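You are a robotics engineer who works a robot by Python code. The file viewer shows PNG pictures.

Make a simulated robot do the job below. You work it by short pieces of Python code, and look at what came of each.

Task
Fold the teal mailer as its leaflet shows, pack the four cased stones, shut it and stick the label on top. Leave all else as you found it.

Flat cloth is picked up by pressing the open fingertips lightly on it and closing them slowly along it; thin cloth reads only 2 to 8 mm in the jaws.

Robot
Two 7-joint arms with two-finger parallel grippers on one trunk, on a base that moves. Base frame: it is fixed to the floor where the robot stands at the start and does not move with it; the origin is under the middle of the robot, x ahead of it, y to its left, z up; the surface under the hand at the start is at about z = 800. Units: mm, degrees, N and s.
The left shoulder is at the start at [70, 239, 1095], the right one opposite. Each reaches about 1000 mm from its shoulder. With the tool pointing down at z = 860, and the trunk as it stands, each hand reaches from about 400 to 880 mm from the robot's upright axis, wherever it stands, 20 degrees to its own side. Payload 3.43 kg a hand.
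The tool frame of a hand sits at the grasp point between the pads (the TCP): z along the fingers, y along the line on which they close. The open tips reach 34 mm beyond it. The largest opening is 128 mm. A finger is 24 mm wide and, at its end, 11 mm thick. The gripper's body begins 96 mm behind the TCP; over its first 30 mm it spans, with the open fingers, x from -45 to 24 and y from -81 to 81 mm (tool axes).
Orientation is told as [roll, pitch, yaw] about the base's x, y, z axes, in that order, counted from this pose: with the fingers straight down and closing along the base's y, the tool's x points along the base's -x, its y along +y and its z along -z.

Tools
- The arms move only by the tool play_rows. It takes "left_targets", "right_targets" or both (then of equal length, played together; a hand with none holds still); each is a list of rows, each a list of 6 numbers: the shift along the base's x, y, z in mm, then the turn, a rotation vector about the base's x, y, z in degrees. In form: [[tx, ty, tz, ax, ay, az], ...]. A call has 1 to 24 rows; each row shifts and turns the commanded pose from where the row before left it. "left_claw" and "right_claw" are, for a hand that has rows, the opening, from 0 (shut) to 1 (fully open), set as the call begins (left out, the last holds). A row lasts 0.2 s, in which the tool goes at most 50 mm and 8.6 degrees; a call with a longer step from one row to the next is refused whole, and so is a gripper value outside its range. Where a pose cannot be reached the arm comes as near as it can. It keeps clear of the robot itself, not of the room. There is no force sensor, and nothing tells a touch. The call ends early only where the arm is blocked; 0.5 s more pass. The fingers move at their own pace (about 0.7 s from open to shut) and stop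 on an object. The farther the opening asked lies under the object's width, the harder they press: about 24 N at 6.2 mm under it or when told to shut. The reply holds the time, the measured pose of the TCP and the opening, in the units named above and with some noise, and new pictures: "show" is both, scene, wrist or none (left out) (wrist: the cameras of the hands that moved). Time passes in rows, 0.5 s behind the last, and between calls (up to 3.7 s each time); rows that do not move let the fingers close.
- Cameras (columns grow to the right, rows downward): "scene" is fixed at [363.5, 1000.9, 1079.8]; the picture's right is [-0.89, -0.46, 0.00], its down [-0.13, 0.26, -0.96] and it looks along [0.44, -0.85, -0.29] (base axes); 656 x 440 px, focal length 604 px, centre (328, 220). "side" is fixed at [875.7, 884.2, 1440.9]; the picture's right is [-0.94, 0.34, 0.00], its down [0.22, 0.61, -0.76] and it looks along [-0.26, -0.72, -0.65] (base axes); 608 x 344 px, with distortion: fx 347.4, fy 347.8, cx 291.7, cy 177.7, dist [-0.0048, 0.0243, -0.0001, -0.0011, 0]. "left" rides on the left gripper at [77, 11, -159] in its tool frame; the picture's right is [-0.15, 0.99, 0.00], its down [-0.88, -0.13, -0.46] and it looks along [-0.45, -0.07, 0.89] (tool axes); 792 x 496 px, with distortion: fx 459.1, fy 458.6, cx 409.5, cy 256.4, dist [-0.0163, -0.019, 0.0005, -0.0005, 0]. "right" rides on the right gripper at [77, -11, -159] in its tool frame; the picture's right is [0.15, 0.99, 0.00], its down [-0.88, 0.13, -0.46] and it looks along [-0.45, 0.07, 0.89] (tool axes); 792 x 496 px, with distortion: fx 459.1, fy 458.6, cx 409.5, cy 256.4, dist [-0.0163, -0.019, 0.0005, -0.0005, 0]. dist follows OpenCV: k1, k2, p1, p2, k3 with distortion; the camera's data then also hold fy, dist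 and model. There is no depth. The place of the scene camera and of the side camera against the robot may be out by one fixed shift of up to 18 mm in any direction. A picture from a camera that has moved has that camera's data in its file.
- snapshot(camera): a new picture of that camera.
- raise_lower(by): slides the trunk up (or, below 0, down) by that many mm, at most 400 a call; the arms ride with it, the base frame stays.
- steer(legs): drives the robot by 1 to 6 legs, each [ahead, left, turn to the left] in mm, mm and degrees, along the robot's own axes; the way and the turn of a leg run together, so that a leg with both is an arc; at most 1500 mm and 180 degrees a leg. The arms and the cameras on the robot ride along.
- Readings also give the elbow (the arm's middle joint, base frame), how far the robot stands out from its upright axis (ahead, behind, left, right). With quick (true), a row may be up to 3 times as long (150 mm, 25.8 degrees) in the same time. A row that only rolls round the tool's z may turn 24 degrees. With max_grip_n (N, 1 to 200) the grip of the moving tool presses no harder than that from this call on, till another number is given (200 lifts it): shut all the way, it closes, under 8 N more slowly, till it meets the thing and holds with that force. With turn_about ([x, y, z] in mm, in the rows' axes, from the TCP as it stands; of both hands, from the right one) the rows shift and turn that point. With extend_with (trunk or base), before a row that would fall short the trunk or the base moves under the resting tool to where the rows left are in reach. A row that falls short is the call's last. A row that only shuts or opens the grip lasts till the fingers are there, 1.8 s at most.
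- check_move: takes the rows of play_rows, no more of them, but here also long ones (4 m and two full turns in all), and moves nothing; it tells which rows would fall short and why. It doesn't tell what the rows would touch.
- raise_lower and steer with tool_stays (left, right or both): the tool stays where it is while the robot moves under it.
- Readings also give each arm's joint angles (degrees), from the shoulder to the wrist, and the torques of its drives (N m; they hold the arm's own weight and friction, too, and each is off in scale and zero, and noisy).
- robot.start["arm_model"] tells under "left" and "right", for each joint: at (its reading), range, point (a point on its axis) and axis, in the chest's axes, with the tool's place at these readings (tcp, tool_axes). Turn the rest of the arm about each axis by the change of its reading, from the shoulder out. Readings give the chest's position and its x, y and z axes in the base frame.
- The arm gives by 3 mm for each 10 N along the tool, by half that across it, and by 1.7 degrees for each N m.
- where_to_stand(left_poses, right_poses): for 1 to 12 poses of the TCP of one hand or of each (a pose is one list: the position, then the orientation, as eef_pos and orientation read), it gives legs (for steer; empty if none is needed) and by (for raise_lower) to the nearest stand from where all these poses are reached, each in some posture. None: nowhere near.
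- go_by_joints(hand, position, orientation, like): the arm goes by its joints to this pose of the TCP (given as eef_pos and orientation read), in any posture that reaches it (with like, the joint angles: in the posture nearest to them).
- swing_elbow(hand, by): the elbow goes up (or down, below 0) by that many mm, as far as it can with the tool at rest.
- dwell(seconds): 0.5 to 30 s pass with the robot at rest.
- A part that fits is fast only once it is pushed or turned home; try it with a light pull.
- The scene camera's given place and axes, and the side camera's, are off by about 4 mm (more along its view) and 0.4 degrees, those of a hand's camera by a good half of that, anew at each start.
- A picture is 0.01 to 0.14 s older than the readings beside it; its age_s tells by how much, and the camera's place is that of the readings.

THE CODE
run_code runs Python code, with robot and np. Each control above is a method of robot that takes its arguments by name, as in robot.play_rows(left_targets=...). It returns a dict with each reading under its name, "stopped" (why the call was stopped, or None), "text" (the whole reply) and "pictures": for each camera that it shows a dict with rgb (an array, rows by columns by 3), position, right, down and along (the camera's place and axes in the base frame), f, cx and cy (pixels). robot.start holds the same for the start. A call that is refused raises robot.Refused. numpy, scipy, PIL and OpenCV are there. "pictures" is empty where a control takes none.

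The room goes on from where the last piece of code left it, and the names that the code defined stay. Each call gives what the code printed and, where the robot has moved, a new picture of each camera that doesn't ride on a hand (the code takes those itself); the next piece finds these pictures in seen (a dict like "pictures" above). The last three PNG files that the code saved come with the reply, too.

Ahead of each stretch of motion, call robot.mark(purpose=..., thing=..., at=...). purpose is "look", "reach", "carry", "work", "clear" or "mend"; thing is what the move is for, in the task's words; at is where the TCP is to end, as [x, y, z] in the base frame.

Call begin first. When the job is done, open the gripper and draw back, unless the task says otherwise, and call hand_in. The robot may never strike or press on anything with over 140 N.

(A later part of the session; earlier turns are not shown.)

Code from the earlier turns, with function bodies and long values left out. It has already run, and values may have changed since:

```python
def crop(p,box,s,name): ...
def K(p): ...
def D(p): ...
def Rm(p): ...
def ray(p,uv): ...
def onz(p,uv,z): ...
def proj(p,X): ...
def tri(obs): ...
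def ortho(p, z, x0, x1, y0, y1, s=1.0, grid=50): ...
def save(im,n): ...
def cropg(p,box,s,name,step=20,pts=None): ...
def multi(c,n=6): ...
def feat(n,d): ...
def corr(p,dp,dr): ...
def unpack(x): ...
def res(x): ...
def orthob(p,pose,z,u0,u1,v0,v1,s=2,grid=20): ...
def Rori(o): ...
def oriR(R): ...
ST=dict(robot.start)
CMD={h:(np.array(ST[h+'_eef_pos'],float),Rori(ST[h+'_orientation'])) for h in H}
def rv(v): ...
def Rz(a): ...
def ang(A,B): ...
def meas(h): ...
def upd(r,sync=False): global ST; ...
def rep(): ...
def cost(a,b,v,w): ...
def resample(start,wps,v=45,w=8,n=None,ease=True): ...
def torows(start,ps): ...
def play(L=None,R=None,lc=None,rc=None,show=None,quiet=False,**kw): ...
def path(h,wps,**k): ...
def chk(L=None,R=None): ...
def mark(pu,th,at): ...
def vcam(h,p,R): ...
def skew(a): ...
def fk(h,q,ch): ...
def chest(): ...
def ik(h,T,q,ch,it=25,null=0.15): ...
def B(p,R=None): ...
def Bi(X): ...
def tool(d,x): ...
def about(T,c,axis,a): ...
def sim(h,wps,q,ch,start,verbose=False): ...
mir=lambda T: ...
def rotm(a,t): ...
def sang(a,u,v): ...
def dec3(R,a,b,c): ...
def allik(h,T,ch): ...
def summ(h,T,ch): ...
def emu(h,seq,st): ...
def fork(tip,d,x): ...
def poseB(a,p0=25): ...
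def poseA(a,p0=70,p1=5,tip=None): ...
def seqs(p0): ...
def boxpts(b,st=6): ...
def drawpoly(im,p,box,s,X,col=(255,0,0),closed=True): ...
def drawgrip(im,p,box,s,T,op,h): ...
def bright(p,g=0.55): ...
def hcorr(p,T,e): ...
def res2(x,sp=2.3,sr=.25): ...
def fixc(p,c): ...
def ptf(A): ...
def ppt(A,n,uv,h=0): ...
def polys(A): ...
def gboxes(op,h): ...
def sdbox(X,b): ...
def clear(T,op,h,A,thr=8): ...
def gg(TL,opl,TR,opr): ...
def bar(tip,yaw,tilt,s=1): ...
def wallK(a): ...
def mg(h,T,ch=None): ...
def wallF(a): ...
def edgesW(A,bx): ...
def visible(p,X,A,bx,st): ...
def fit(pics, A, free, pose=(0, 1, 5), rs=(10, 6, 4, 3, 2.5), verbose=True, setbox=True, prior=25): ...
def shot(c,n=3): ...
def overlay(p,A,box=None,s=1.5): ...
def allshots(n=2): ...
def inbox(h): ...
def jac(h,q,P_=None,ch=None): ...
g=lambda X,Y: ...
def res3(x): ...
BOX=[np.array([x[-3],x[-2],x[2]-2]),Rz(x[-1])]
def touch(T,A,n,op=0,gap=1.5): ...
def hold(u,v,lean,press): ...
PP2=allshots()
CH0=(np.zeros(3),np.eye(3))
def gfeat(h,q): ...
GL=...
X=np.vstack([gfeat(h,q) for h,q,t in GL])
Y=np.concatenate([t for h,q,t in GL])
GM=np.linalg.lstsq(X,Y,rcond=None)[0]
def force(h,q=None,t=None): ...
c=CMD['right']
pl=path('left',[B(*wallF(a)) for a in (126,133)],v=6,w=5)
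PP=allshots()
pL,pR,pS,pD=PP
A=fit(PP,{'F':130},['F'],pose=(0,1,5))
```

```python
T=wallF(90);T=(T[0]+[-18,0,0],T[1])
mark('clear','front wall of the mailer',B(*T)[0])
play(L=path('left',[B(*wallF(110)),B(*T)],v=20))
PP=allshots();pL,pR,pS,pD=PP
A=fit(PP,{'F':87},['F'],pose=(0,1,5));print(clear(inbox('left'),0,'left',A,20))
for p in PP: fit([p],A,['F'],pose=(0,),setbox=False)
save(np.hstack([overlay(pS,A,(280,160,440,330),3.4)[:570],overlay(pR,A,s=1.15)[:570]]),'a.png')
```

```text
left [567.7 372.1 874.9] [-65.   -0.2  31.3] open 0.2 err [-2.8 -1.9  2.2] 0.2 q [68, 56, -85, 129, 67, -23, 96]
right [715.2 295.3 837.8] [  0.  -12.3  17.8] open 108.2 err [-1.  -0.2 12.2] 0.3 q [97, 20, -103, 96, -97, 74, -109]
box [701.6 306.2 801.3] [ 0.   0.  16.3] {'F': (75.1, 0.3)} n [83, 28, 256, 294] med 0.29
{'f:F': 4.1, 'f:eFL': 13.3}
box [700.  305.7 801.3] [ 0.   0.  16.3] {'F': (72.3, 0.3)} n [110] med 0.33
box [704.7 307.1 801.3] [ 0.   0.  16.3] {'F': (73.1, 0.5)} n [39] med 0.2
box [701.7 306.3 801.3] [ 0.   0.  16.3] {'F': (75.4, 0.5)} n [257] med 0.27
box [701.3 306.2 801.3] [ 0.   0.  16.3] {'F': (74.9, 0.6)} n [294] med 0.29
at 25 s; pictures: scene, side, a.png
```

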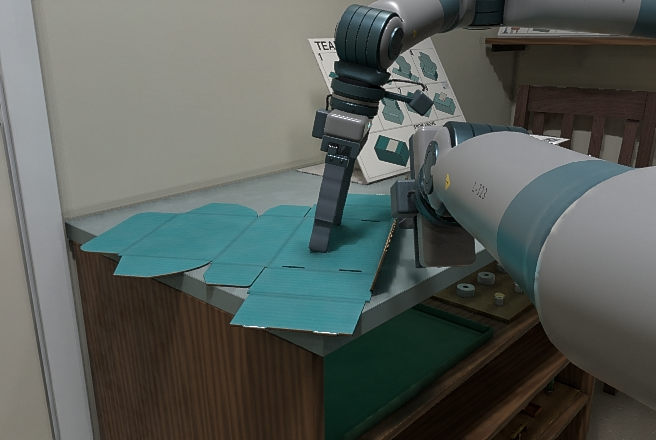

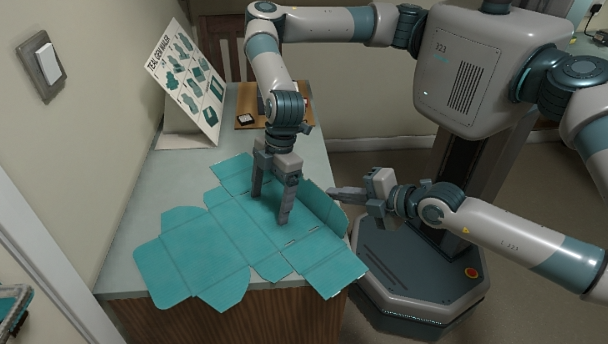

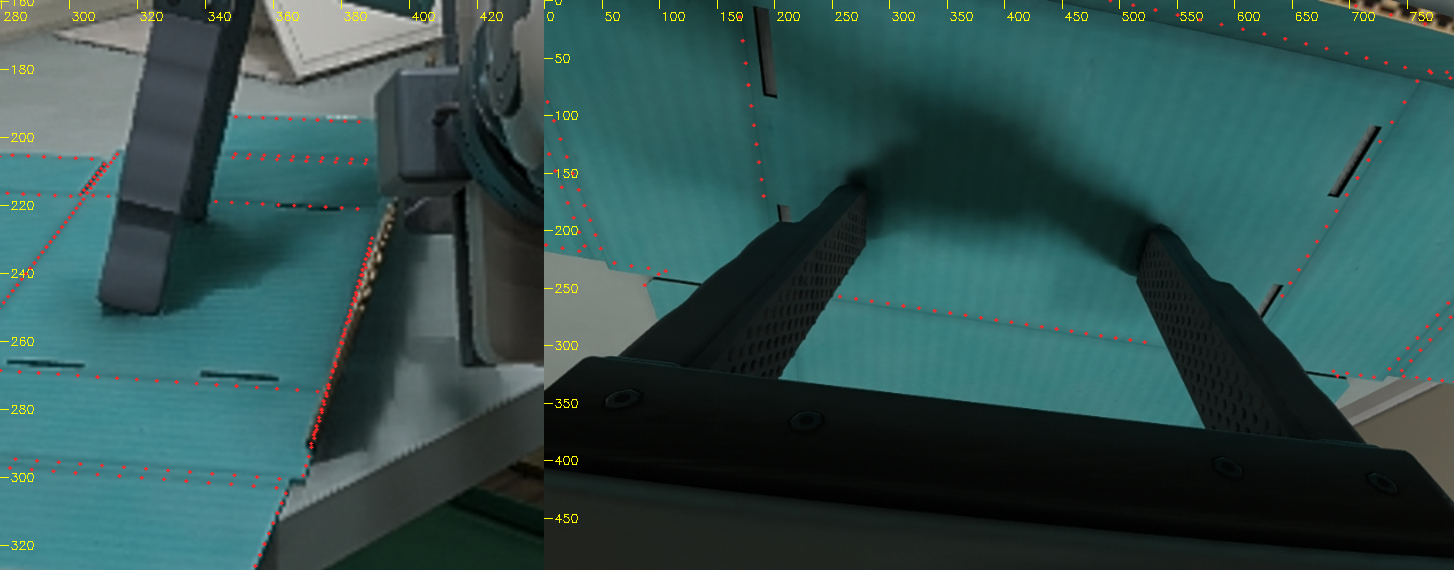

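```python
T=wallF(90);T=(T[0]+[-62,10,-8],T[1])
mark('clear','front wall of the mailer',B(*T)[0])
play(L=path('left',[B(*T)],v=20))
PP=allshots();pL,pR,pS,pD=PP
best=[fit(PP[2:],{'F':a},['F'],pose=(),setbox=False) for a in (45,60,72)]
print(clear(inbox('left'),0,'left',best[1],40))
```

```text
left [524.  369.1 864.8] [-65.1  -0.3  31.3] open 0.2 err [-1.7 -2.2  0.1] 0.3 q [62, 58, -81, 136, 57, -25, 103]
right [715.2 295.3 837.8] [  0.  -12.3  17.8] open 108.2 err [-1.  -0.2 12.2] 0.3 q [97, 20, -103, 96, -97, 74, -109]
box [701.6 306.2 801.3] [ 0.   0.  16.3] {'F': (67.2, 0.2)} n [314, 295] med 0.28
box [701.6 306.2 801.3] [ 0.   0.  16.3] {'F': (67.2, 0.2)} n [314, 295] med 0.28
box [701.6 306.2 801.3] [ 0.   0.  16.3] {'F': (67.2, 0.2)} n [314, 295] med 0.28
{'f:F': 38.1}
at 27 s; pictures: scene, side
```

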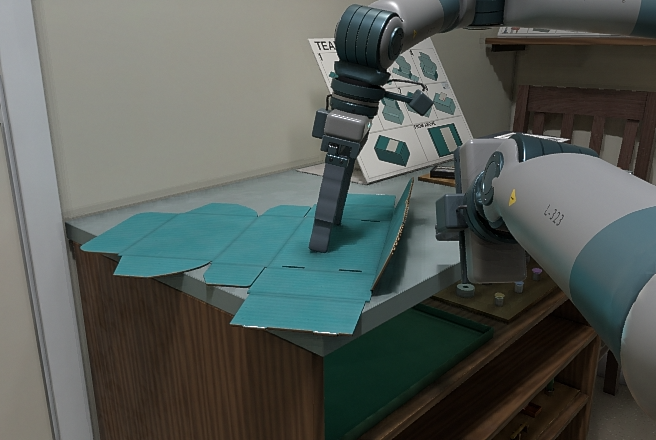

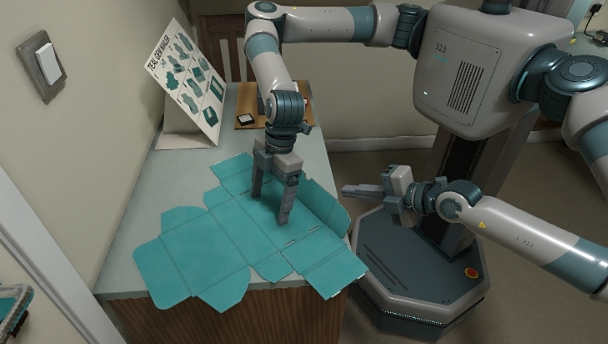

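```python
def cmdbox(h): return Bi(CMD[h][0]),BOX[1].T@CMD[h][1]
c=inbox('right');edge=c[0]+c[1]@[11.5,0,34];print('edge',edge)
cc=cmdbox('right');Hn=about(c,edge,(0,1,0),11);Hn=(Hn[0]+cc[0]-c[0],Hn[1])
print(clear(about(c,edge,(0,1,0),11),108,'right',{'F':157},10),mg('right',Hn))
def wallF(a):
    f=lambda xs,ys:np.interp(a,xs,ys);A={'F':a}
    T=bar(ppt(A,'F',(-67-f([60,120,160],[56,56,50]),76)),f([0,90,160],[5,15,8]),f([0,35,90,160],[0,2,25,35]))
    return touch(T,A,'F')
print([(gg(wallF(a),0,Hn,108),clear(wallF(a),0,'left',{'F':a}),mg('left',wallF(a))) for a in (110,140,157)])
pl=path('left',[B(*wallF(a)) for a in list(range(67,157,6))+[157]],v=16,w=5);pr=path('right',[B(*Hn)],n=5)
mark('work','front wall of the mailer',pl[-1][0]);play(pl,pr)
print(force('right')[0],force('left')[0])
PP=allshots();pL,pR,pS,pD=PP
A=fit(PP,{'F':152},['F'],pose=(0,1,5));print(clear(inbox('left'),0,'left',A))
for p in PP: fit([p],A,['F'],pose=(),setbox=False)
```

```text
edge [  6.  -14.4   0.8]
{'f:base': -0.5, 'f:F': 3.7, 'f:table': 1.8} (38, 38)
[(54, {'f:F': 1.6}, (24, 24)), (31, {'f:F': 2.0}, (31, 31)), (22, {'f:F': 1.1}, (35, 35))]
left [638.4 393.2 859.2] [-55.9   0.1  23.9] open 0.2 err [-5.6 -4.2  5.7] 0.8 q [81, 49, -93, 110, 106, -30, 59]
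right [722.  297.5 836.2] [ 0.  -1.5 17.5] open 108.3 err [-0.7  0.1 12. ] 0.4 q [96, 17, -102, 84, -85, 79, -120]
[  1.6   1.4 -23.3] [ 12.1  -2.8 -13.4]
box [702.2 306.4 801.3] [ 0.  0. 16.] {'F': (145.2, 0.4)} n [112, 67, 196, 256] med 0.3
{'f:F': -0.1}
box [702.2 306.4 801.3] [ 0.  0. 16.] {'F': (142.8, 0.7)} n [110] med 0.73
box [702.2 306.4 801.3] [ 0.  0. 16.] {'F': (150.1, 0.9)} n [69] med 0.39
box [702.2 306.4 801.3] [ 0.  0. 16.] {'F': (-72.7, 1.7)} n [197] med 0.27
box [702.2 306.4 801.3] [ 0.  0. 16.] {'F': (144.8, 0.4)} n [257] med 0.2
at 31 s; pictures: scene, side
```

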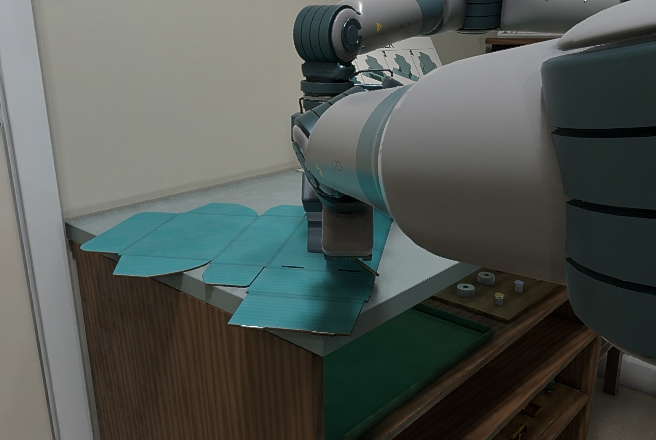

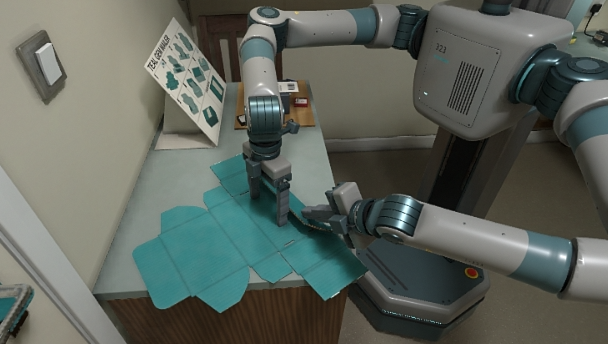

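```python
save(np.hstack([overlay(bright(pL,.8),A,(200,0,700,400),1.45)[:570],overlay(bright(pR,.8),A,s=1.15)[:570]]),'a.png')
cropg(pD,(235,140,375,260),7,'b.png')
```

```text
at 31 s; pictures: a.png, b.png
```

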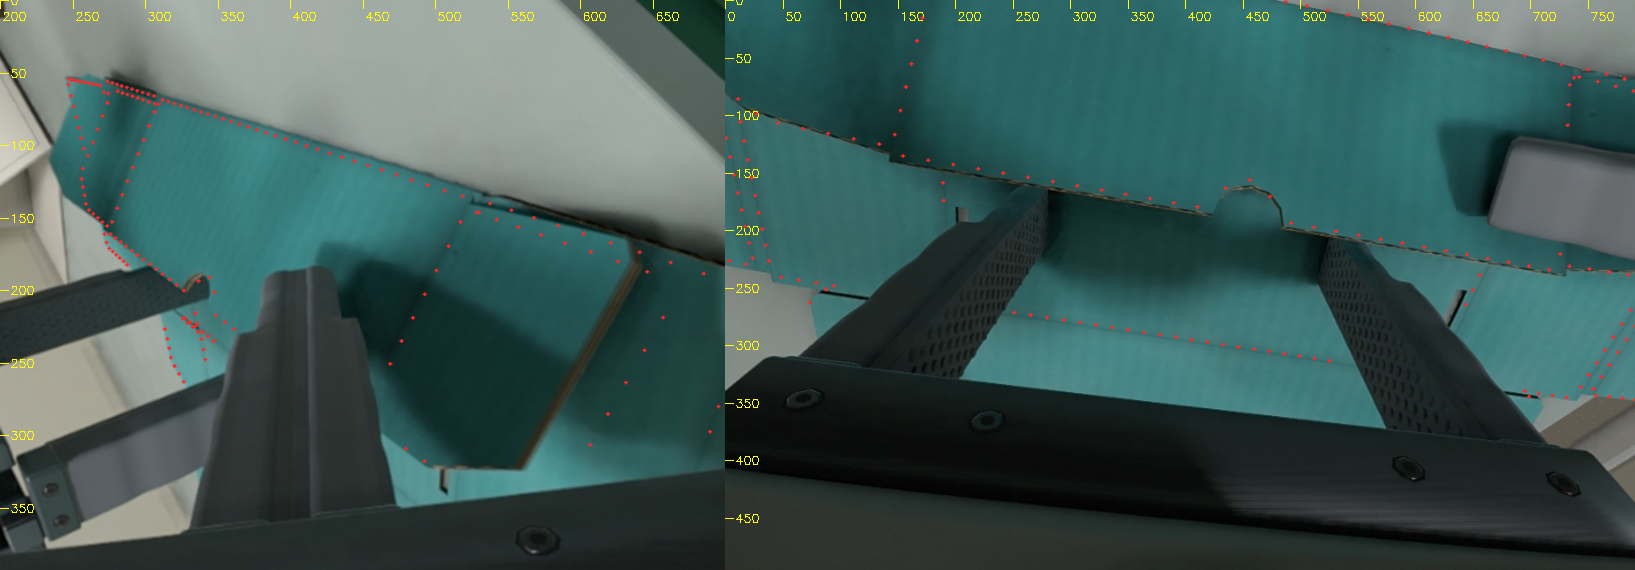

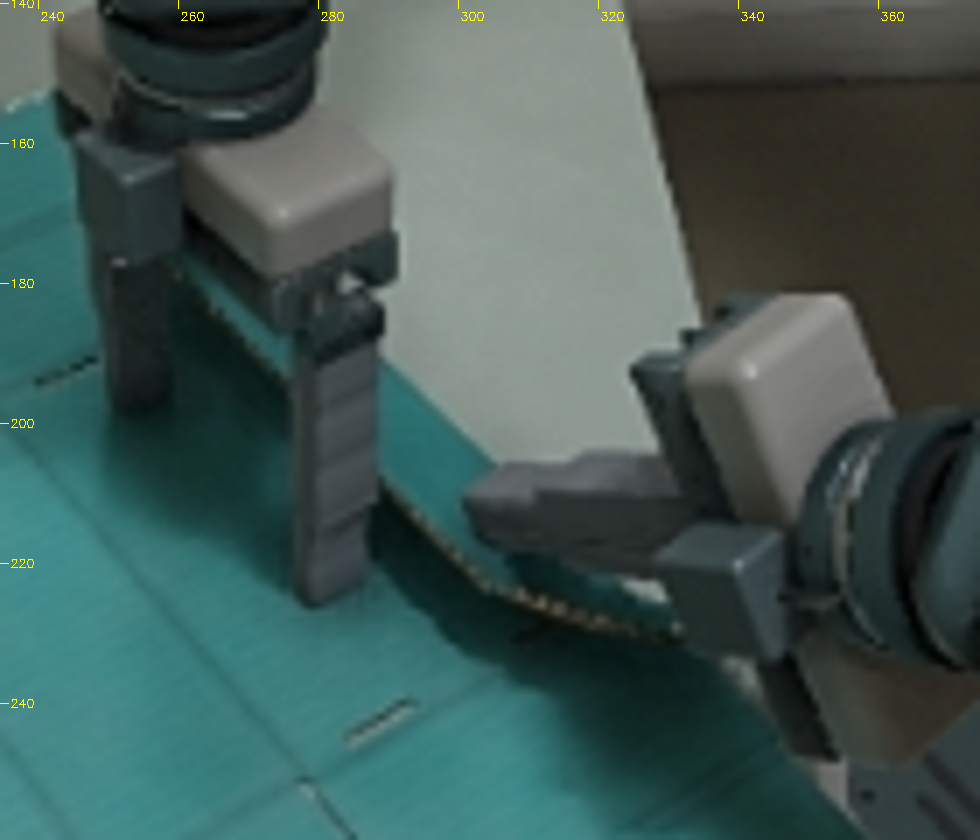

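```python
A=fit(PP,{'F':147,'eFL':-18,'eFR':-18},['F','eFL','eFR'],pose=(0,1,5))
T=wallF(90);T=(T[0]+[-40,25,0],T[1])
mark('clear','front wall of the mailer',B(*T)[0])
play(L=path('left',[B(*wallF(a)) for a in (140,125,110,90)]+[B(*T)],v=25,w=6))
PP=allshots();pL,pR,pS,pD=PP
A=fit(PP[2:],{'F':76},['F','eFL','eFR'],pose=(0,1,5))
print(clear(inbox('left'),0,'left',A,40))
```

```text
box [702.1 306.5 801.3] [ 0.  0. 16.] {'F': (145.7, 0.4), 'eFL': (-17.0, 0.8), 'eFR': (-19.0, 0.6)} n [123, 64, 195, 250] med 0.31
left [541.8 394.7 874. ] [-64.7  -0.1  31.3] open 0.2 err [-0.6 -2.1  1.3] 0.4 q [75, 61, -94, 132, 67, -18, 96]
right [722.2 297.6 836.2] [ 0.  -1.3 17.6] open 108.3 err [-0.5  0.2 12. ] 0.3 q [96, 17, -102, 84, -85, 79, -120]
box [702.5 306.3 801.3] [ 0.   0.  16.1] {'F': (78.3, 0.2), 'eFL': (-6.7, 0.4), 'eFR': (-1.6, 0.6)} n [260, 286] med 0.26
{'f:F': 27.6, 'f:eFL': 28.6}
at 32 s; pictures: scene, side
```

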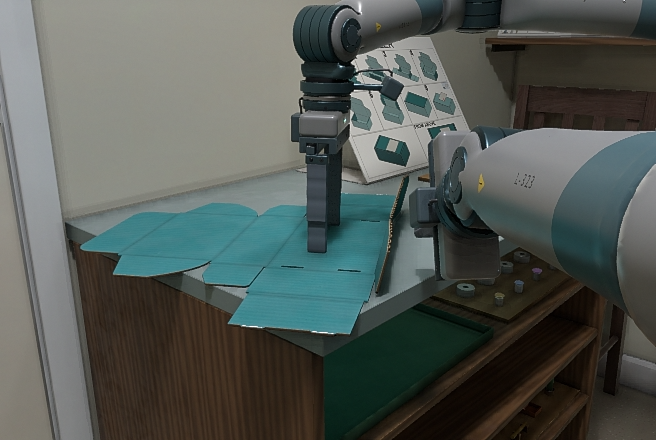

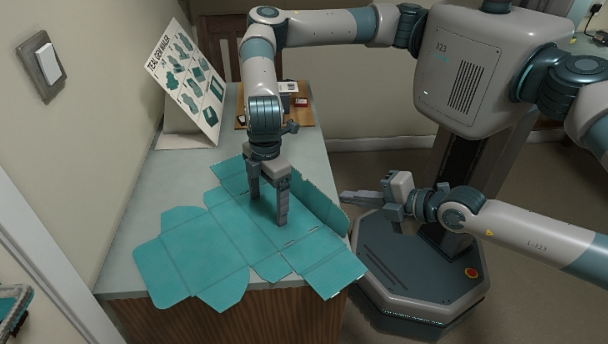

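```python
for i in range(2):
    PP=allshots();A=fit(PP[2:],A,['F','eFL','eFR'],pose=(0,1,5),rs=(8,4,3,2.5));print(ST['clock'])
    if i==0: upd(robot.dwell(seconds=2))
pL,pR,pS,pD=PP
fit(PP[:1],A,['F','eFL','eFR'],pose=(0,),setbox=False)
save(np.hstack([overlay(bright(pL,.8),A,(200,0,700,400),1.45)[:570],overlay(pS,A,(330,165,440,300),4.3)[:570]]),'a.png')
```

```text
box [702.5 306.4 801.3] [ 0.   0.  16.1] {'F': (78.3, 0.2), 'eFL': (-6.7, 0.4), 'eFR': (-1.6, 0.6)} n [260, 286] med 0.24
32.3
box [702.5 306.4 801.3] [ 0.   0.  16.1] {'F': (78.2, 0.2), 'eFL': (-6.7, 0.4), 'eFR': (-1.7, 0.6)} n [259, 286] med 0.25
34.3
box [699.5 305.6 801.3] [ 0.   0.  16.1] {'F': (75.5, 0.4), 'eFL': (-9.3, 1.0), 'eFR': (-6.0, 0.6)} n [96] med 0.34
at 34 s; pictures: scene, side, a.png
```

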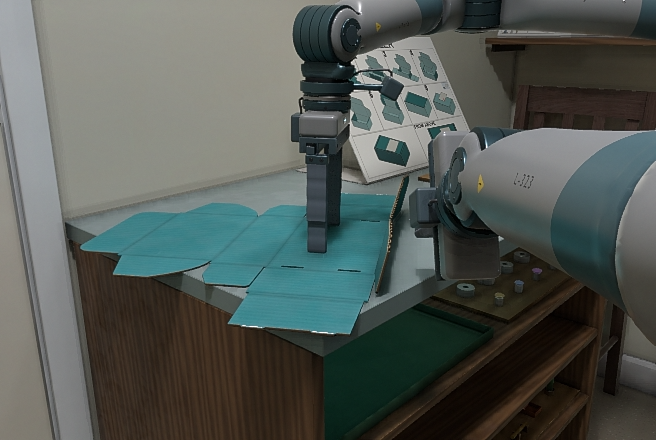

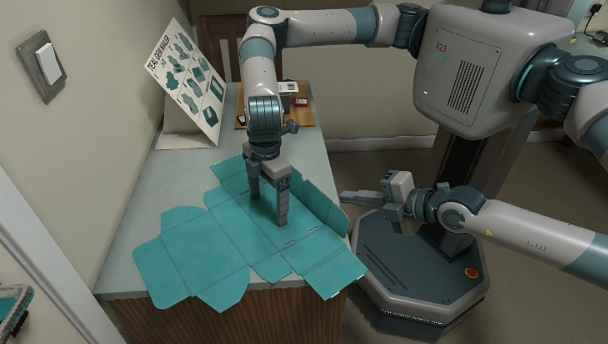

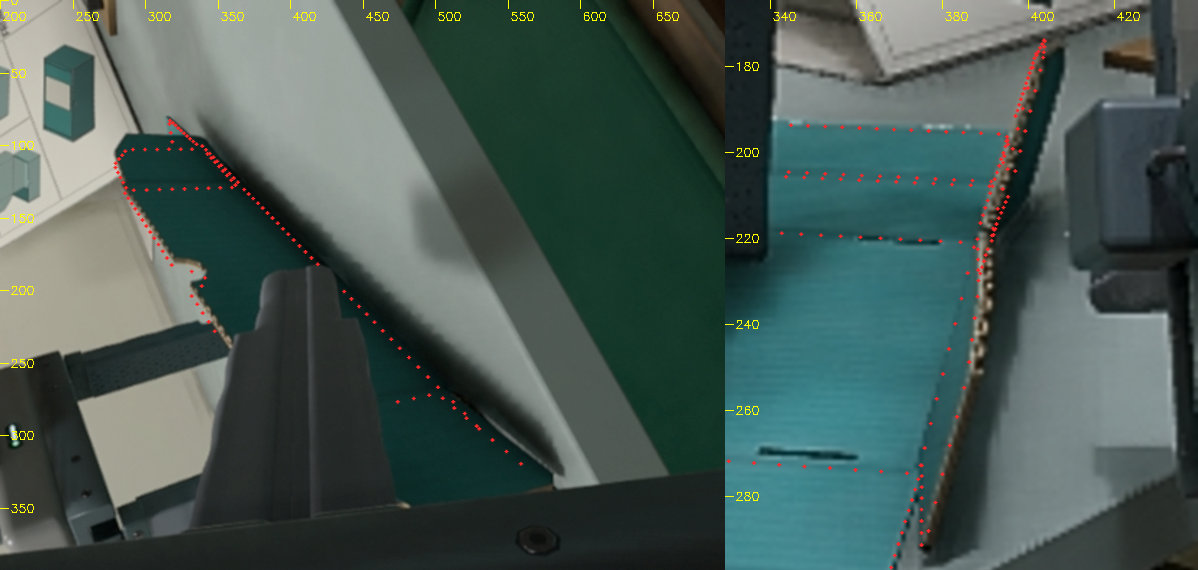

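```python
A={'F':77.5,'eFL':-7,'eFR':-6}
def touch(T,A,n,op=0,gap=3.0):
    t,R=ptf(A)[n];nn=R[:,2];c=np.array([[x,y,34] for x in(-11.5,11.5) for y in(-op/2-10,op/2+10)])@T[1].T+T[0]
    return (T[0]-nn*(((c-t)@nn).max()-1+gap),T[1])
def wallK(a):
    f=lambda xs,ys:np.interp(a,xs,ys);A={'K':a}
    T=bar(ppt(A,'K',(67+f([0,15,30,48,110,146],[150,148,112,62,58,52]),f([0,8,22,48,90],[131,128,88,78,62]))),f([0,22,48,80,146],[32,25,5,-5,0]),f([0,22,48,90,146],[16,12,4,15,35]))
    return touch(T,A,'K')
HK=hold(-12,-35,38,14)
for a in (0,8,15,22,30,40,48,60,75,90,115,130,146):
    T=wallK(a);Aa={**A,'K':a,'lid':min(0,122-a)};print('K',a,clear(T,0,'left',Aa),mg('left',T),gg(T,0,HK,100))
print(clear(hold(-12,-35,38,0),100,'right',{**A,'K':146,'lid':-24},12),mg('right',HK))
K0=wallK(0);K0=(K0[0]+[0,0,-16],K0[1]);Kpre=(K0[0]+[-25,55,0],K0[1])
c=cmdbox('left')
pl=path('left',[B(*bar((-100,215,62),18,22)),B(*bar((100,235,62),28,20)),B(Kpre[0]+[0,0,30],Kpre[1]),B(*Kpre),B(*K0)],v=40)
toB=lambda T:(Bi(T[0]),BOX[1].T@T[1])
print([clear(toB(T),0,'left',A) for T in pl])
plK=resample(B(*K0),[B(*wallK(a)) for a in range(0,91,5)],v=22,w=6);chk(L=pl+plK)
```

```text
K 0 {'f:wL': -5.2, 'B:iL': 9.7} (30, 52) 210
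K 8 {'f:wL': -5.5} (29, 52) 217
K 15 {'f:lid': 3.0, 'f:wL': -6.1} (28, 50) 208
K 22 {'f:lid': -2.8, 'f:wL': -8.3} (29, 50) 191
K 30 {'f:lid': -2.3, 'f:wL': -5.4} (29, 48) 175
K 40 {'f:K': 2.2, 'f:lid': -1.0, 'f:eKL': -0.8, 'f:wL': -6.4} (27, 46) 147
K 48 {'f:K': -0.3, 'f:eKL': -6.7, 'f:wL': 7.1, 'B:iL': 2.6} (26, 43) 126
K 60 {'f:K': -0.4, 'f:lid': 5.8, 'f:eKL': -1.6, 'f:wL': 2.5} (24, 43) 119
K 75 {'f:K': 2.4, 'f:lid': 2.5, 'f:eKL': 3.9, 'f:wL': 1.1} (20, 41) 108
K 90 {'f:K': 2.5, 'f:lid': 3.5, 'f:eKL': 5.8, 'f:wL': 5.2, 'B:wL': 6.6} (17, 44) 95
K 115 {'f:K': 3.0} (25, 48) 79
K 130 {'f:K': 2.8} (31, 52) 68
K 146 {'f:K': 3.2} (37, 54) 56
{'f:base': 1.5, 'f:F': 5.7, 'B:lid': 1.3, 'B:T': 2.5, 'f:eFR': 7.3, 'f:table': 3.7} (22, 22)
[{}, {}, {}, {}, {}, {}, {}, {}, {}, {}, {}, {}, {}, {'B:iL': -5.0}, {'f:wL': 2.5, 'B:iL': -4.8, 'B:table': 19.8}]
every row is in reach
at 34 s; pictures: scene, side
```

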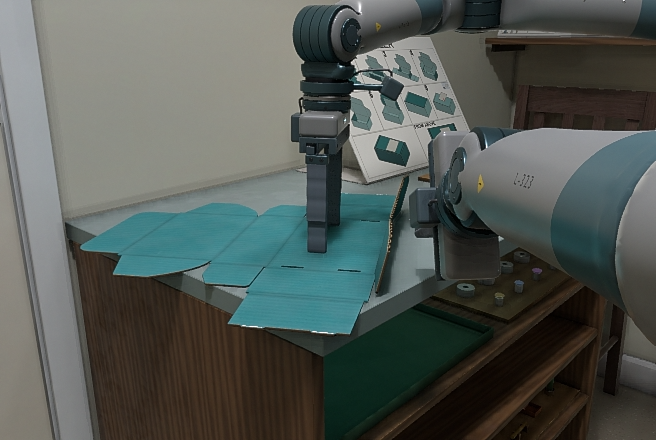

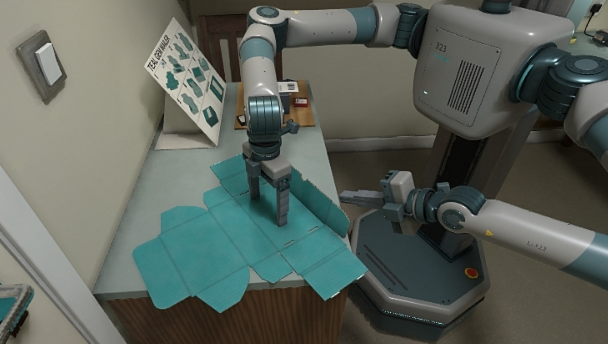

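```python
def bar(tip,yaw,tilt,s=1,roll=0):
    y,t=np.radians([yaw,tilt]);d=np.array((np.sin(y)*np.cos(t),-s*np.cos(y)*np.cos(t),-np.sin(t)))
    return fork(tip,d,rv(-s*d*roll)@np.array((-np.cos(y),-s*np.sin(y),0)))
def wallK(a):
    f=lambda xs,ys:np.interp(a,xs,ys);A={'K':a}
    T=bar(ppt(A,'K',(67+f([0,15,32,55,110,146],[150,148,112,62,58,52]),f([0,8,22,48,90],[131,128,88,78,62]))),f([0,22,50,80,146],[30,24,3,-7,0]),f([0,22,50,90,146],[16,12,5,15,35]),roll=f([0,55,90],[22,20,0]))
    return touch(T,A,'K')
for a in (0,8,22,32,40,48,55,65,75,90,115):
    T=wallK(a);Aa={**A,'K':a,'lid':min(0,122-a)};print('K',a,clear(T,0,'left',Aa),mg('left',T))
K0=wallK(0);K0=(K0[0]+[0,0,-14],K0[1]);Kpre=(K0[0]+[-10,55,0],K0[1])
pl=path('left',[B(*bar((-100,215,62),18,22)),B(*bar((110,230,55),28,20,roll=18)),B(Kpre[0]+[0,0,25],Kpre[1]),B(*Kpre),B(*K0)],v=36)
print([clear(toB(T),0,'left',A) for T in pl[-6:]])
```

```text
K 0 {'f:wL': -5.4} (42, 52)
K 8 {'f:wL': -5.4} (40, 50)
K 22 {'f:lid': -2.4, 'f:wL': -8.2, 'B:table': 13.7} (41, 49)
K 32 {'f:lid': -2.4, 'f:wL': -6.9, 'B:iL': 11.8, 'B:table': 15.0} (35, 48)
K 40 {'f:K': 7.6, 'f:lid': -1.1, 'f:eKL': 2.5, 'f:wL': -7.8, 'B:iL': 7.8, 'B:table': 14.7} (31, 45)
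K 48 {'f:K': 2.2, 'f:lid': -0.4, 'f:eKL': 0.3, 'f:wL': -4.8, 'B:iL': 7.7, 'B:table': 14.0} (27, 44)
K 55 {'f:K': -0.0, 'f:lid': 2.6, 'f:eKL': -1.6, 'f:wL': 1.2, 'B:iL': 3.4, 'B:table': 11.1} (26, 43)
K 65 {'f:K': 1.3, 'f:lid': 1.4, 'f:eKL': 2.1, 'f:wL': -0.3, 'B:iL': 7.0, 'B:table': 15.9} (21, 42)
K 75 {'f:K': 2.6, 'f:lid': 3.1, 'f:eKL': 4.8, 'f:wL': 3.4, 'B:iL': 13.5} (17, 39)
K 90 {'f:K': 2.5, 'f:lid': 3.7, 'f:eKL': 7.1, 'f:wL': 6.2, 'B:wL': 7.4} (18, 42)
K 115 {'f:K': 3.0} (24, 47)
[{}, {}, {}, {}, {}, {'f:wL': 3.6, 'B:iL': 14.0}]
at 34 s; pictures: none, as the robot has not moved
```

```python
def wallK(a):
    f=lambda xs,ys:np.interp(a,xs,ys);A={'K':a}
    T=bar(ppt(A,'K',(67+f([0,15,35,64,110,146],[150,148,118,62,58,52]),f([0,8,22,48,90],[131,128,88,80,62]))),f([0,22,50,80,146],[30,24,0,-9,0]),f([0,22,50,90,146],[16,12,10,17,35]),roll=f([0,45,85],[22,18,0]))
    return touch(T,A,'K')
print([(a,{k:v for k,v in clear(wallK(a),0,'left',{**A,'K':a}).items() if k[0]=='B'}) for a in (30,45,55,64,75,90)])
c=inbox('right');HK=hold(-12,-33,38,14)
pr=path('right',[B(c[0]+[0,0,9],c[1])],n=2)+resample(B(c[0]+[0,0,9],c[1]),[B(*hold(-12,-33,38,-8))],n=7)+resample(B(*hold(-12,-33,38,-8)),[B(*HK)],n=4)
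print(len(pl),len(pr));chk(pl,pr+[pr[-1]]*(len(pl)-len(pr)))
mark('reach','lid and back wall of the mailer',pl[-1][0]);play(pl,pr)
print(force('right')[0])
PP=allshots();A=fit(PP[2:],A,['F'],pose=(0,1,5),rs=(6,4,3))
save(overlay(PP[0],A,s=1.1),'a.png')
```

```text
[(30, {}), (45, {}), (55, {}), (64, {}), (75, {'B:wL': 11.9}), (90, {'B:wL': 5.9})]
16 13
every row is in reach
left [848.6 512.7 784.7] [-72.5  21.1  52.4] open 0.2 err [-2.6 -2.4  3.1] 0.3 q [58, 35, -68, 66, 135, -28, 36]
right [677.4 265.5 835.9] [ -0.1 -39.5  16.1] open 108.3 err [-2.6 -0.1 12. ] 1.5 q [97, 25, -111, 124, -136, 78, -75]
[  4.6   1.2 -30.2]
box [702.6 306.9 801.3] [ 0.  0. 16.] {'F': (77.9, 0.3)} n [141, 309] med 0.23
at 39 s; pictures: scene, side, a.png
```

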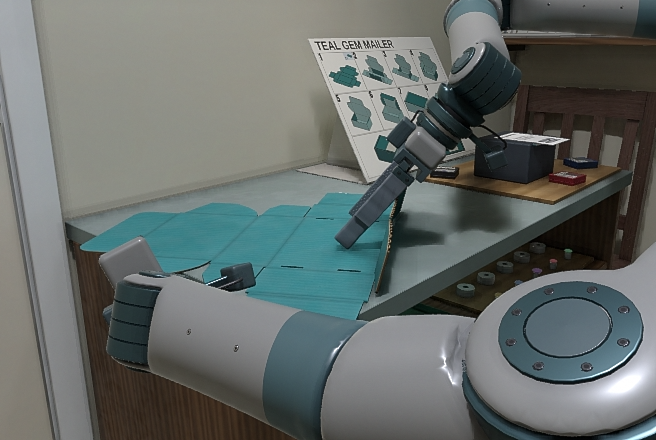

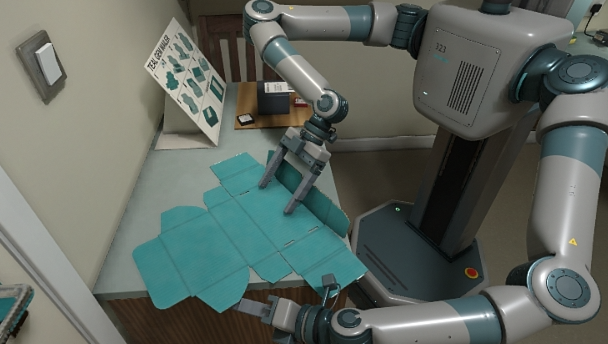

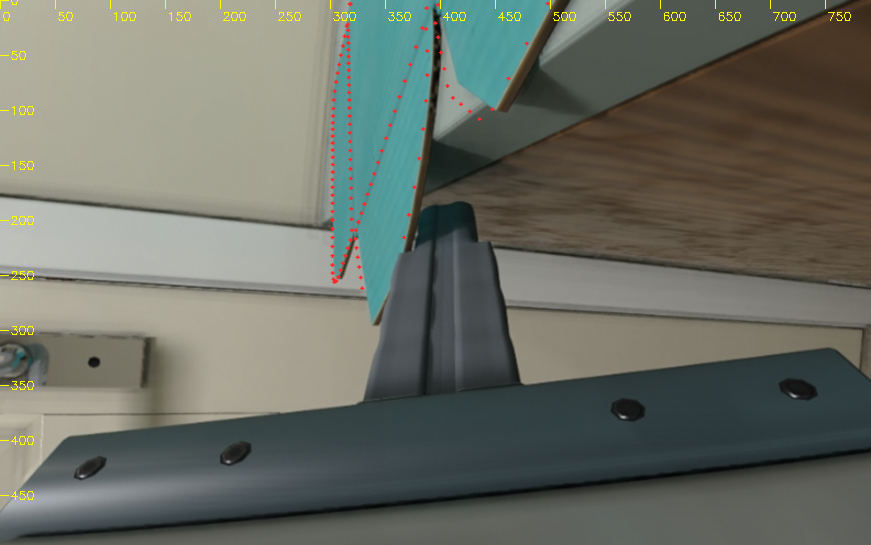

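```python
def wallK(a):
    f=lambda xs,ys:np.interp(a,xs,ys);A={'K':a}
    T=bar(ppt(A,'K',(67+f([0,20,40,70,110,146],[150,146,120,62,58,52]),f([0,12,26,48,90],[131,128,88,80,62]))),f([0,14,28,48,80,146],[30,22,12,0,-9,0]),f([0,14,28,48,70,90,146],[16,-3,-7,-2,10,17,35]),roll=f([0,45,85],[22,18,0]))
    return touch(T,A,'K')
for a in (4,8,14,20,28,38,48,58,70,80): print(a,clear(wallK(a),0,'left',{**A,'K':a}),mg('left',wallK(a)))
pl=path('left',[B(*wallK(a)) for a in range(0,101,4)],v=22,w=6);chk(L=pl);print(len(pl))
```

```text
4 {'f:wL': -4.9} (33, 48)
8 {'f:wL': -2.8} (25, 45)
14 {'f:wL': 0.5, 'B:iL': 11.4} (17, 40)
20 {'f:lid': 6.3, 'f:wL': -2.9} (15, 38)
28 {'f:lid': 2.0, 'f:wL': -0.9} (12, 34)
38 {'f:lid': 2.0, 'f:wL': -1.0} (12, 36)
48 {'f:lid': 2.2, 'f:wL': 1.2} (12, 34)
58 {'f:lid': 2.5, 'f:wL': 0.6} (13, 35)
70 {'f:K': 2.3, 'f:lid': 3.1, 'f:eKL': 5.2, 'f:wL': 2.9} (14, 37)
80 {'f:K': 2.4, 'f:lid': 3.8, 'f:wL': 6.0, 'B:wL': 12.8} (16, 36)
every row is in reach
15
at 39 s; pictures: scene, side
```

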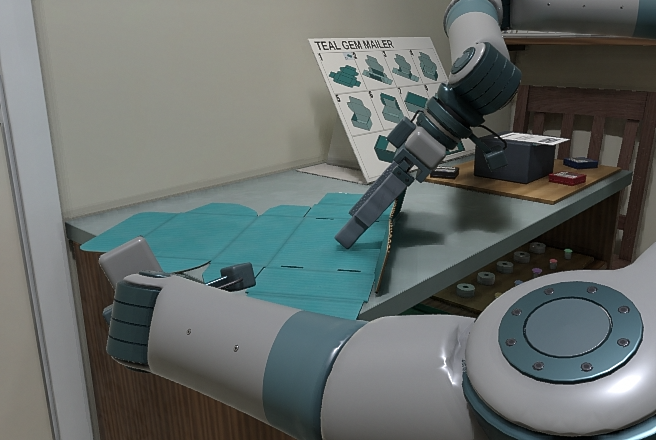

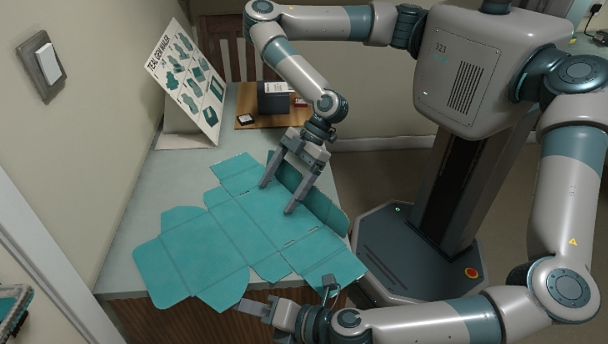

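```python
pl=path('left',[B(*wallK(a)) for a in range(0,101,4)],v=19,w=5)
mark('work','back wall of the mailer',pl[-1][0]);play(L=pl)
print(force('right')[0],force('left')[0])
PP=allshots();pL,pR,pS,pD=PP
A=fit(PP[2:],{**A,'K':98,'lid':8},['K','lid','T','wL','wR','F'],pose=(0,1,5),rs=(20,12,6,4,3))
save(np.hstack([overlay(pD,A,(190,70,390,310),2.5),overlay(pS,A,(170,0,470,340),1.77)[:600]]),'a.png')
```

```text
left [749.4 417.4 876.3] [-69.6  -0.4  10. ] open 0.2 err [-0.  -0.4  1.5] 0.5 q [59, 30, -52, 72, 121, -68, 20]
right [679.5 265.1 835.3] [  0.  -39.7  15.1] open 108.3 err [-0.5 -0.5 11.4] 2.0 q [96, 25, -111, 124, -136, 79, -75]
[  2.5   4.2 -29.2] [-4.2 -0.8  0.3]
box [707.3 301.8 801.3] [ 0.  0. 13.] {'K': (103.7, 0.8), 'lid': (0.6, 1.3), 'T': (-1.7, 1.0), 'wL': (2.3, 1.1), 'wR': (-0.2, 0.7), 'F': (75.3, 0.6)} n [81, 195] med 0.29
at 43 s; pictures: scene, side, a.png
```

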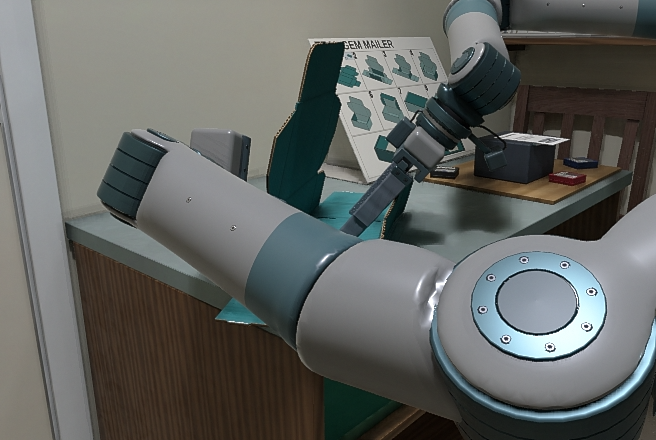

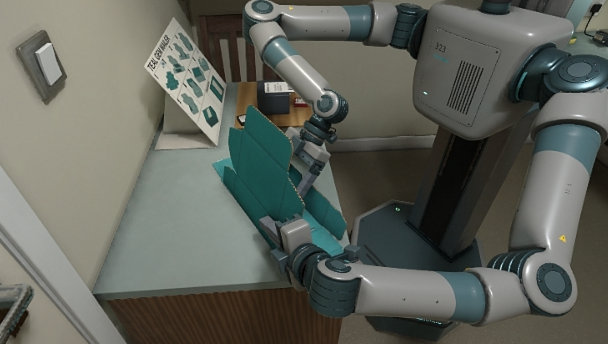

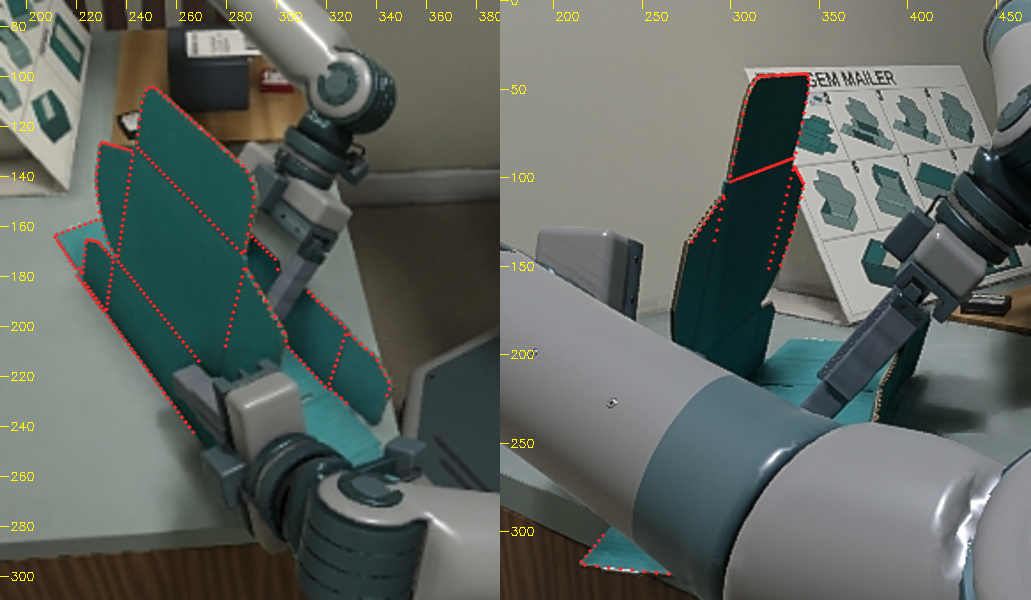

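```python
A=fit(PP,A,['K','lid','F'],pose=(0,1,5),rs=(5,3,2.5))
c=inbox('right');print(c[0]+34*c[1][:,2],clear(c,108,'right',A,12))
for l in (-10,-15,-20,-25): print(l,clear(c,108,'right',{**A,'K':145,'lid':l},6))
for a in (110,125,135,146): print(a,clear(wallK(a),0,'left',{**A,'K':a,'lid':min(0,125-a)}),gg(wallK(a),0,c,108))
print(clear(inbox('left'),0,'left',A,12))
save(np.hstack([overlay(bright(pL,.8),A,s=1),overlay(bright(pR,.8),A,s=1)]),'a.png')
```

```text
box [705.8 302.  801.3] [ 0.   0.  13.3] {'K': (104.6, 0.3), 'lid': (-1.1, 0.4), 'F': (76.9, 0.4)} n [164, 70, 76, 199] med 0.43
[-12.4 -29.2   7.8] {'f:base': 0.3, 'f:F': 0.3, 'f:eFR': 5.5, 'f:table': 1.5}
-10 {'f:base': 0.3, 'f:F': 0.3, 'B:lid': -14.1, 'B:T': -23.1, 'f:eFR': 5.5, 'B:wR': 0.2, 'f:table': 1.5}
-15 {'f:base': 0.3, 'f:F': 0.3, 'B:lid': -8.9, 'B:T': -8.9, 'f:eFR': 5.5, 'B:wR': 10.6, 'f:table': 1.5}
-20 {'f:base': 0.3, 'f:F': 0.3, 'B:lid': 1.0, 'B:T': 2.1, 'f:eFR': 5.5, 'f:table': 1.5}
-25 {'f:base': 0.3, 'f:F': 0.3, 'B:lid': 11.0, 'f:eFR': 5.5, 'f:table': 1.5}
110 {'f:K': 3.2} 74
125 {'f:K': 2.7} 62
135 {'f:K': 2.8} 54
146 {'f:K': 3.2} 46
{'f:K': 2.4, 'f:lid': 6.6, 'f:eKL': 6.3, 'f:wL': 8.7}
at 43 s; pictures: a.png
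```

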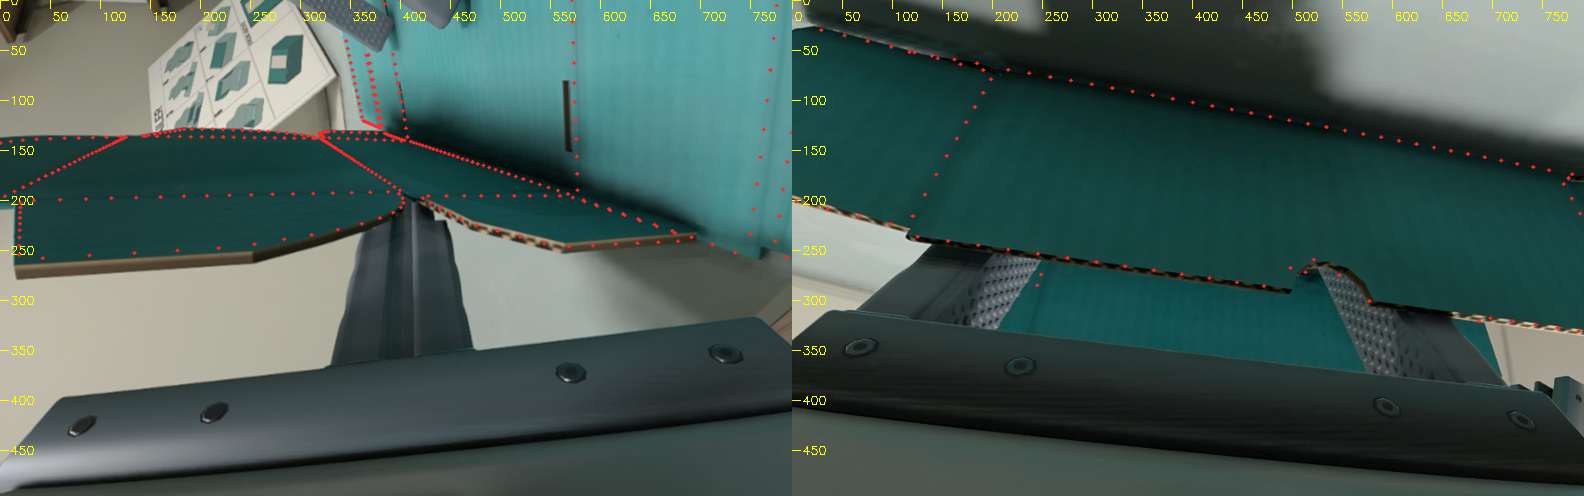

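```python
pl=path('left',[B(*wallK(a)) for a in range(108,149,4)],v=9,w=4)
mark('work','back wall of the mailer',pl[-1][0]);play(L=pl)
print(force('right')[0],force('left')[0])
PP=allshots();pL,pR,pS,pD=PP
A=fit(PP,{**A,'K':142,'lid':-16,'eKL':-10,'eKR':-10},['K','lid','T','wL','wR','F','eKL','eKR'],pose=(0,1,5),rs=(12,8,6,4,3))
save(np.hstack([overlay(pD,A,(190,70,390,310),2.5),overlay(bright(pL,.8),A,s=1.21)[:600]]),'a.png')
```

```text
left [717.2 398.5 869.7] [-55.   -0.6  13.8] open 0.2 err [1.4 1.8 6.7] 0.8 q [64, 35, -60, 88, 107, -62, 40]
right [679.3 264.2 836. ] [  0.1 -39.7  15.7] open 108.3 err [-0.7 -1.4 12.1] 1.7 q [96, 25, -111, 124, -136, 78, -75]
[  3.9   3.6 -29.3] [-8.9 -1.  -6.9]
box [704.8 303.2 801.3] [ 0.   0.  13.6] {'K': (137.1, 0.3), 'lid': (-7.6, 0.4), 'T': (-1.6, 0.9), 'wL': (2.5, 0.5), 'wR': (0.2, 0.4), 'F': (79.2, 0.7), 'eKL': (-1.3, 0.3), 'eKR': (-3.0, 0.4)} n [110, 71, 59, 198] med 0.26
at 45 s; pictures: scene, side, a.png
```

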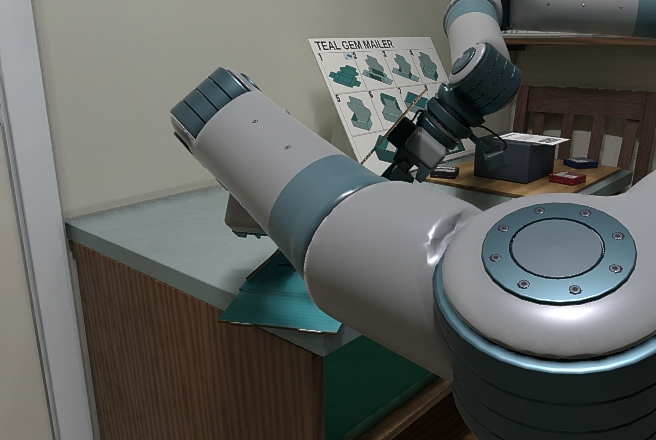

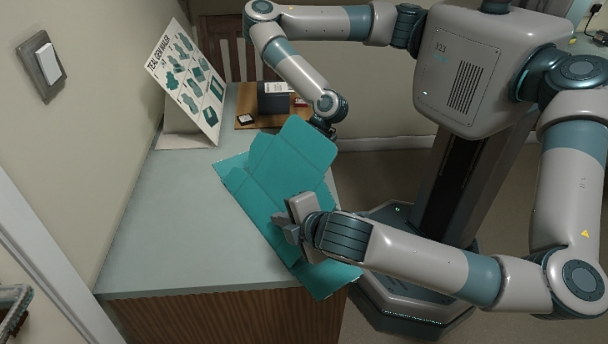

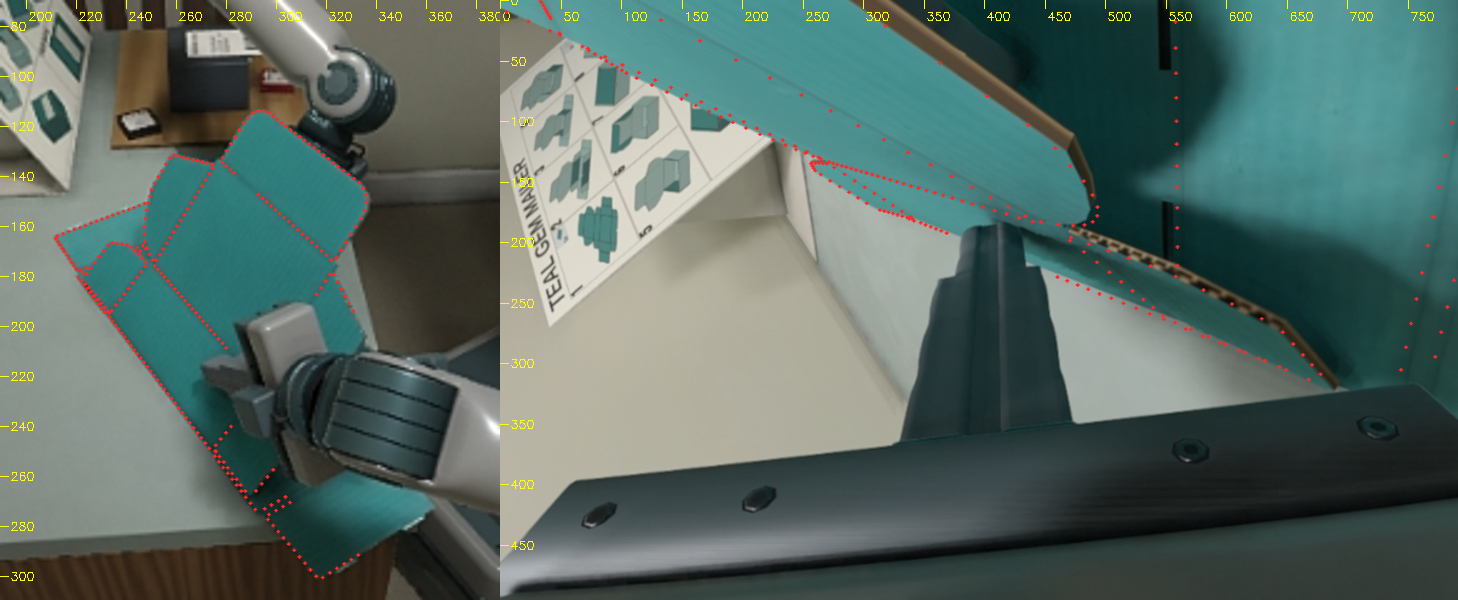

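```python
pl=path('left',[B(*wallK(a)) for a in (153,160)],v=5,w=4)
mark('work','back wall of the mailer',pl[-1][0]);play(L=pl)
print(force('right')[0],force('left')[0])
PP=allshots()
A=fit(PP,{**A,'K':144,'lid':-16,'eKL':-10,'eKR':-10},['K','lid','T','wL','wR','eKL','eKR'],pose=(0,1,5),rs=(8,6,4,3))
upd(robot.dwell(seconds=6));rep();print(force('left')[0])
PP=allshots()
A=fit(PP,A,['K','lid','T','wL','wR','eKL','eKR'],pose=(0,1,5),rs=(6,4,3))
```

```text
left [709.6 396.4 861.7] [-55.5  -1.   14.7] open 0.2 err [3.5 0.4 8.4] 1.5 q [63, 36, -61, 90, 106, -59, 41]
right [676.  265.  837.2] [  0.  -39.8  16.4] open 108.0 err [-4.  -0.6 13.3] 1.8 q [96, 26, -111, 124, -136, 78, -75]
[  5.8   3.1 -29.6] [-13.1  -0.7 -14.3]
box [703.9 303.1 801.3] [ 0.   0.  14.3] {'K': (143.6, 0.3), 'lid': (-17.6, 0.5), 'T': (1.4, 0.8), 'wL': (1.9, 0.4), 'wR': (-0.1, 0.5), 'eKL': (-16.2, 0.7), 'eKR': (-15.5, 0.4)} n [105, 69, 47, 191] med 0.21
left [707.9 395.6 861.9] [-55.4  -0.9  14.4] open 0.2 err [ 1.8 -0.4  8.6] 1.3 q [63, 36, -61, 90, 106, -60, 41]
right [675.8 265.1 837.2] [  0.  -39.7  16.4] open 108.0 err [-4.2 -0.5 13.3] 1.7 q [96, 26, -111, 124, -136, 78, -75]
[-11.1  -0.2 -12.2]
box [703.6 302.8 801.3] [ 0.   0.  14.4] {'K': (145.8, 0.3), 'lid': (-20.8, 0.5), 'T': (0.7, 0.9), 'wL': (2.1, 0.5), 'wR': (-0.1, 0.5), 'eKL': (-20.1, 0.7), 'eKR': (-21.5, 0.5)} n [98, 69, 49, 191] med 0.21
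at 52 s; pictures: scene, side
```

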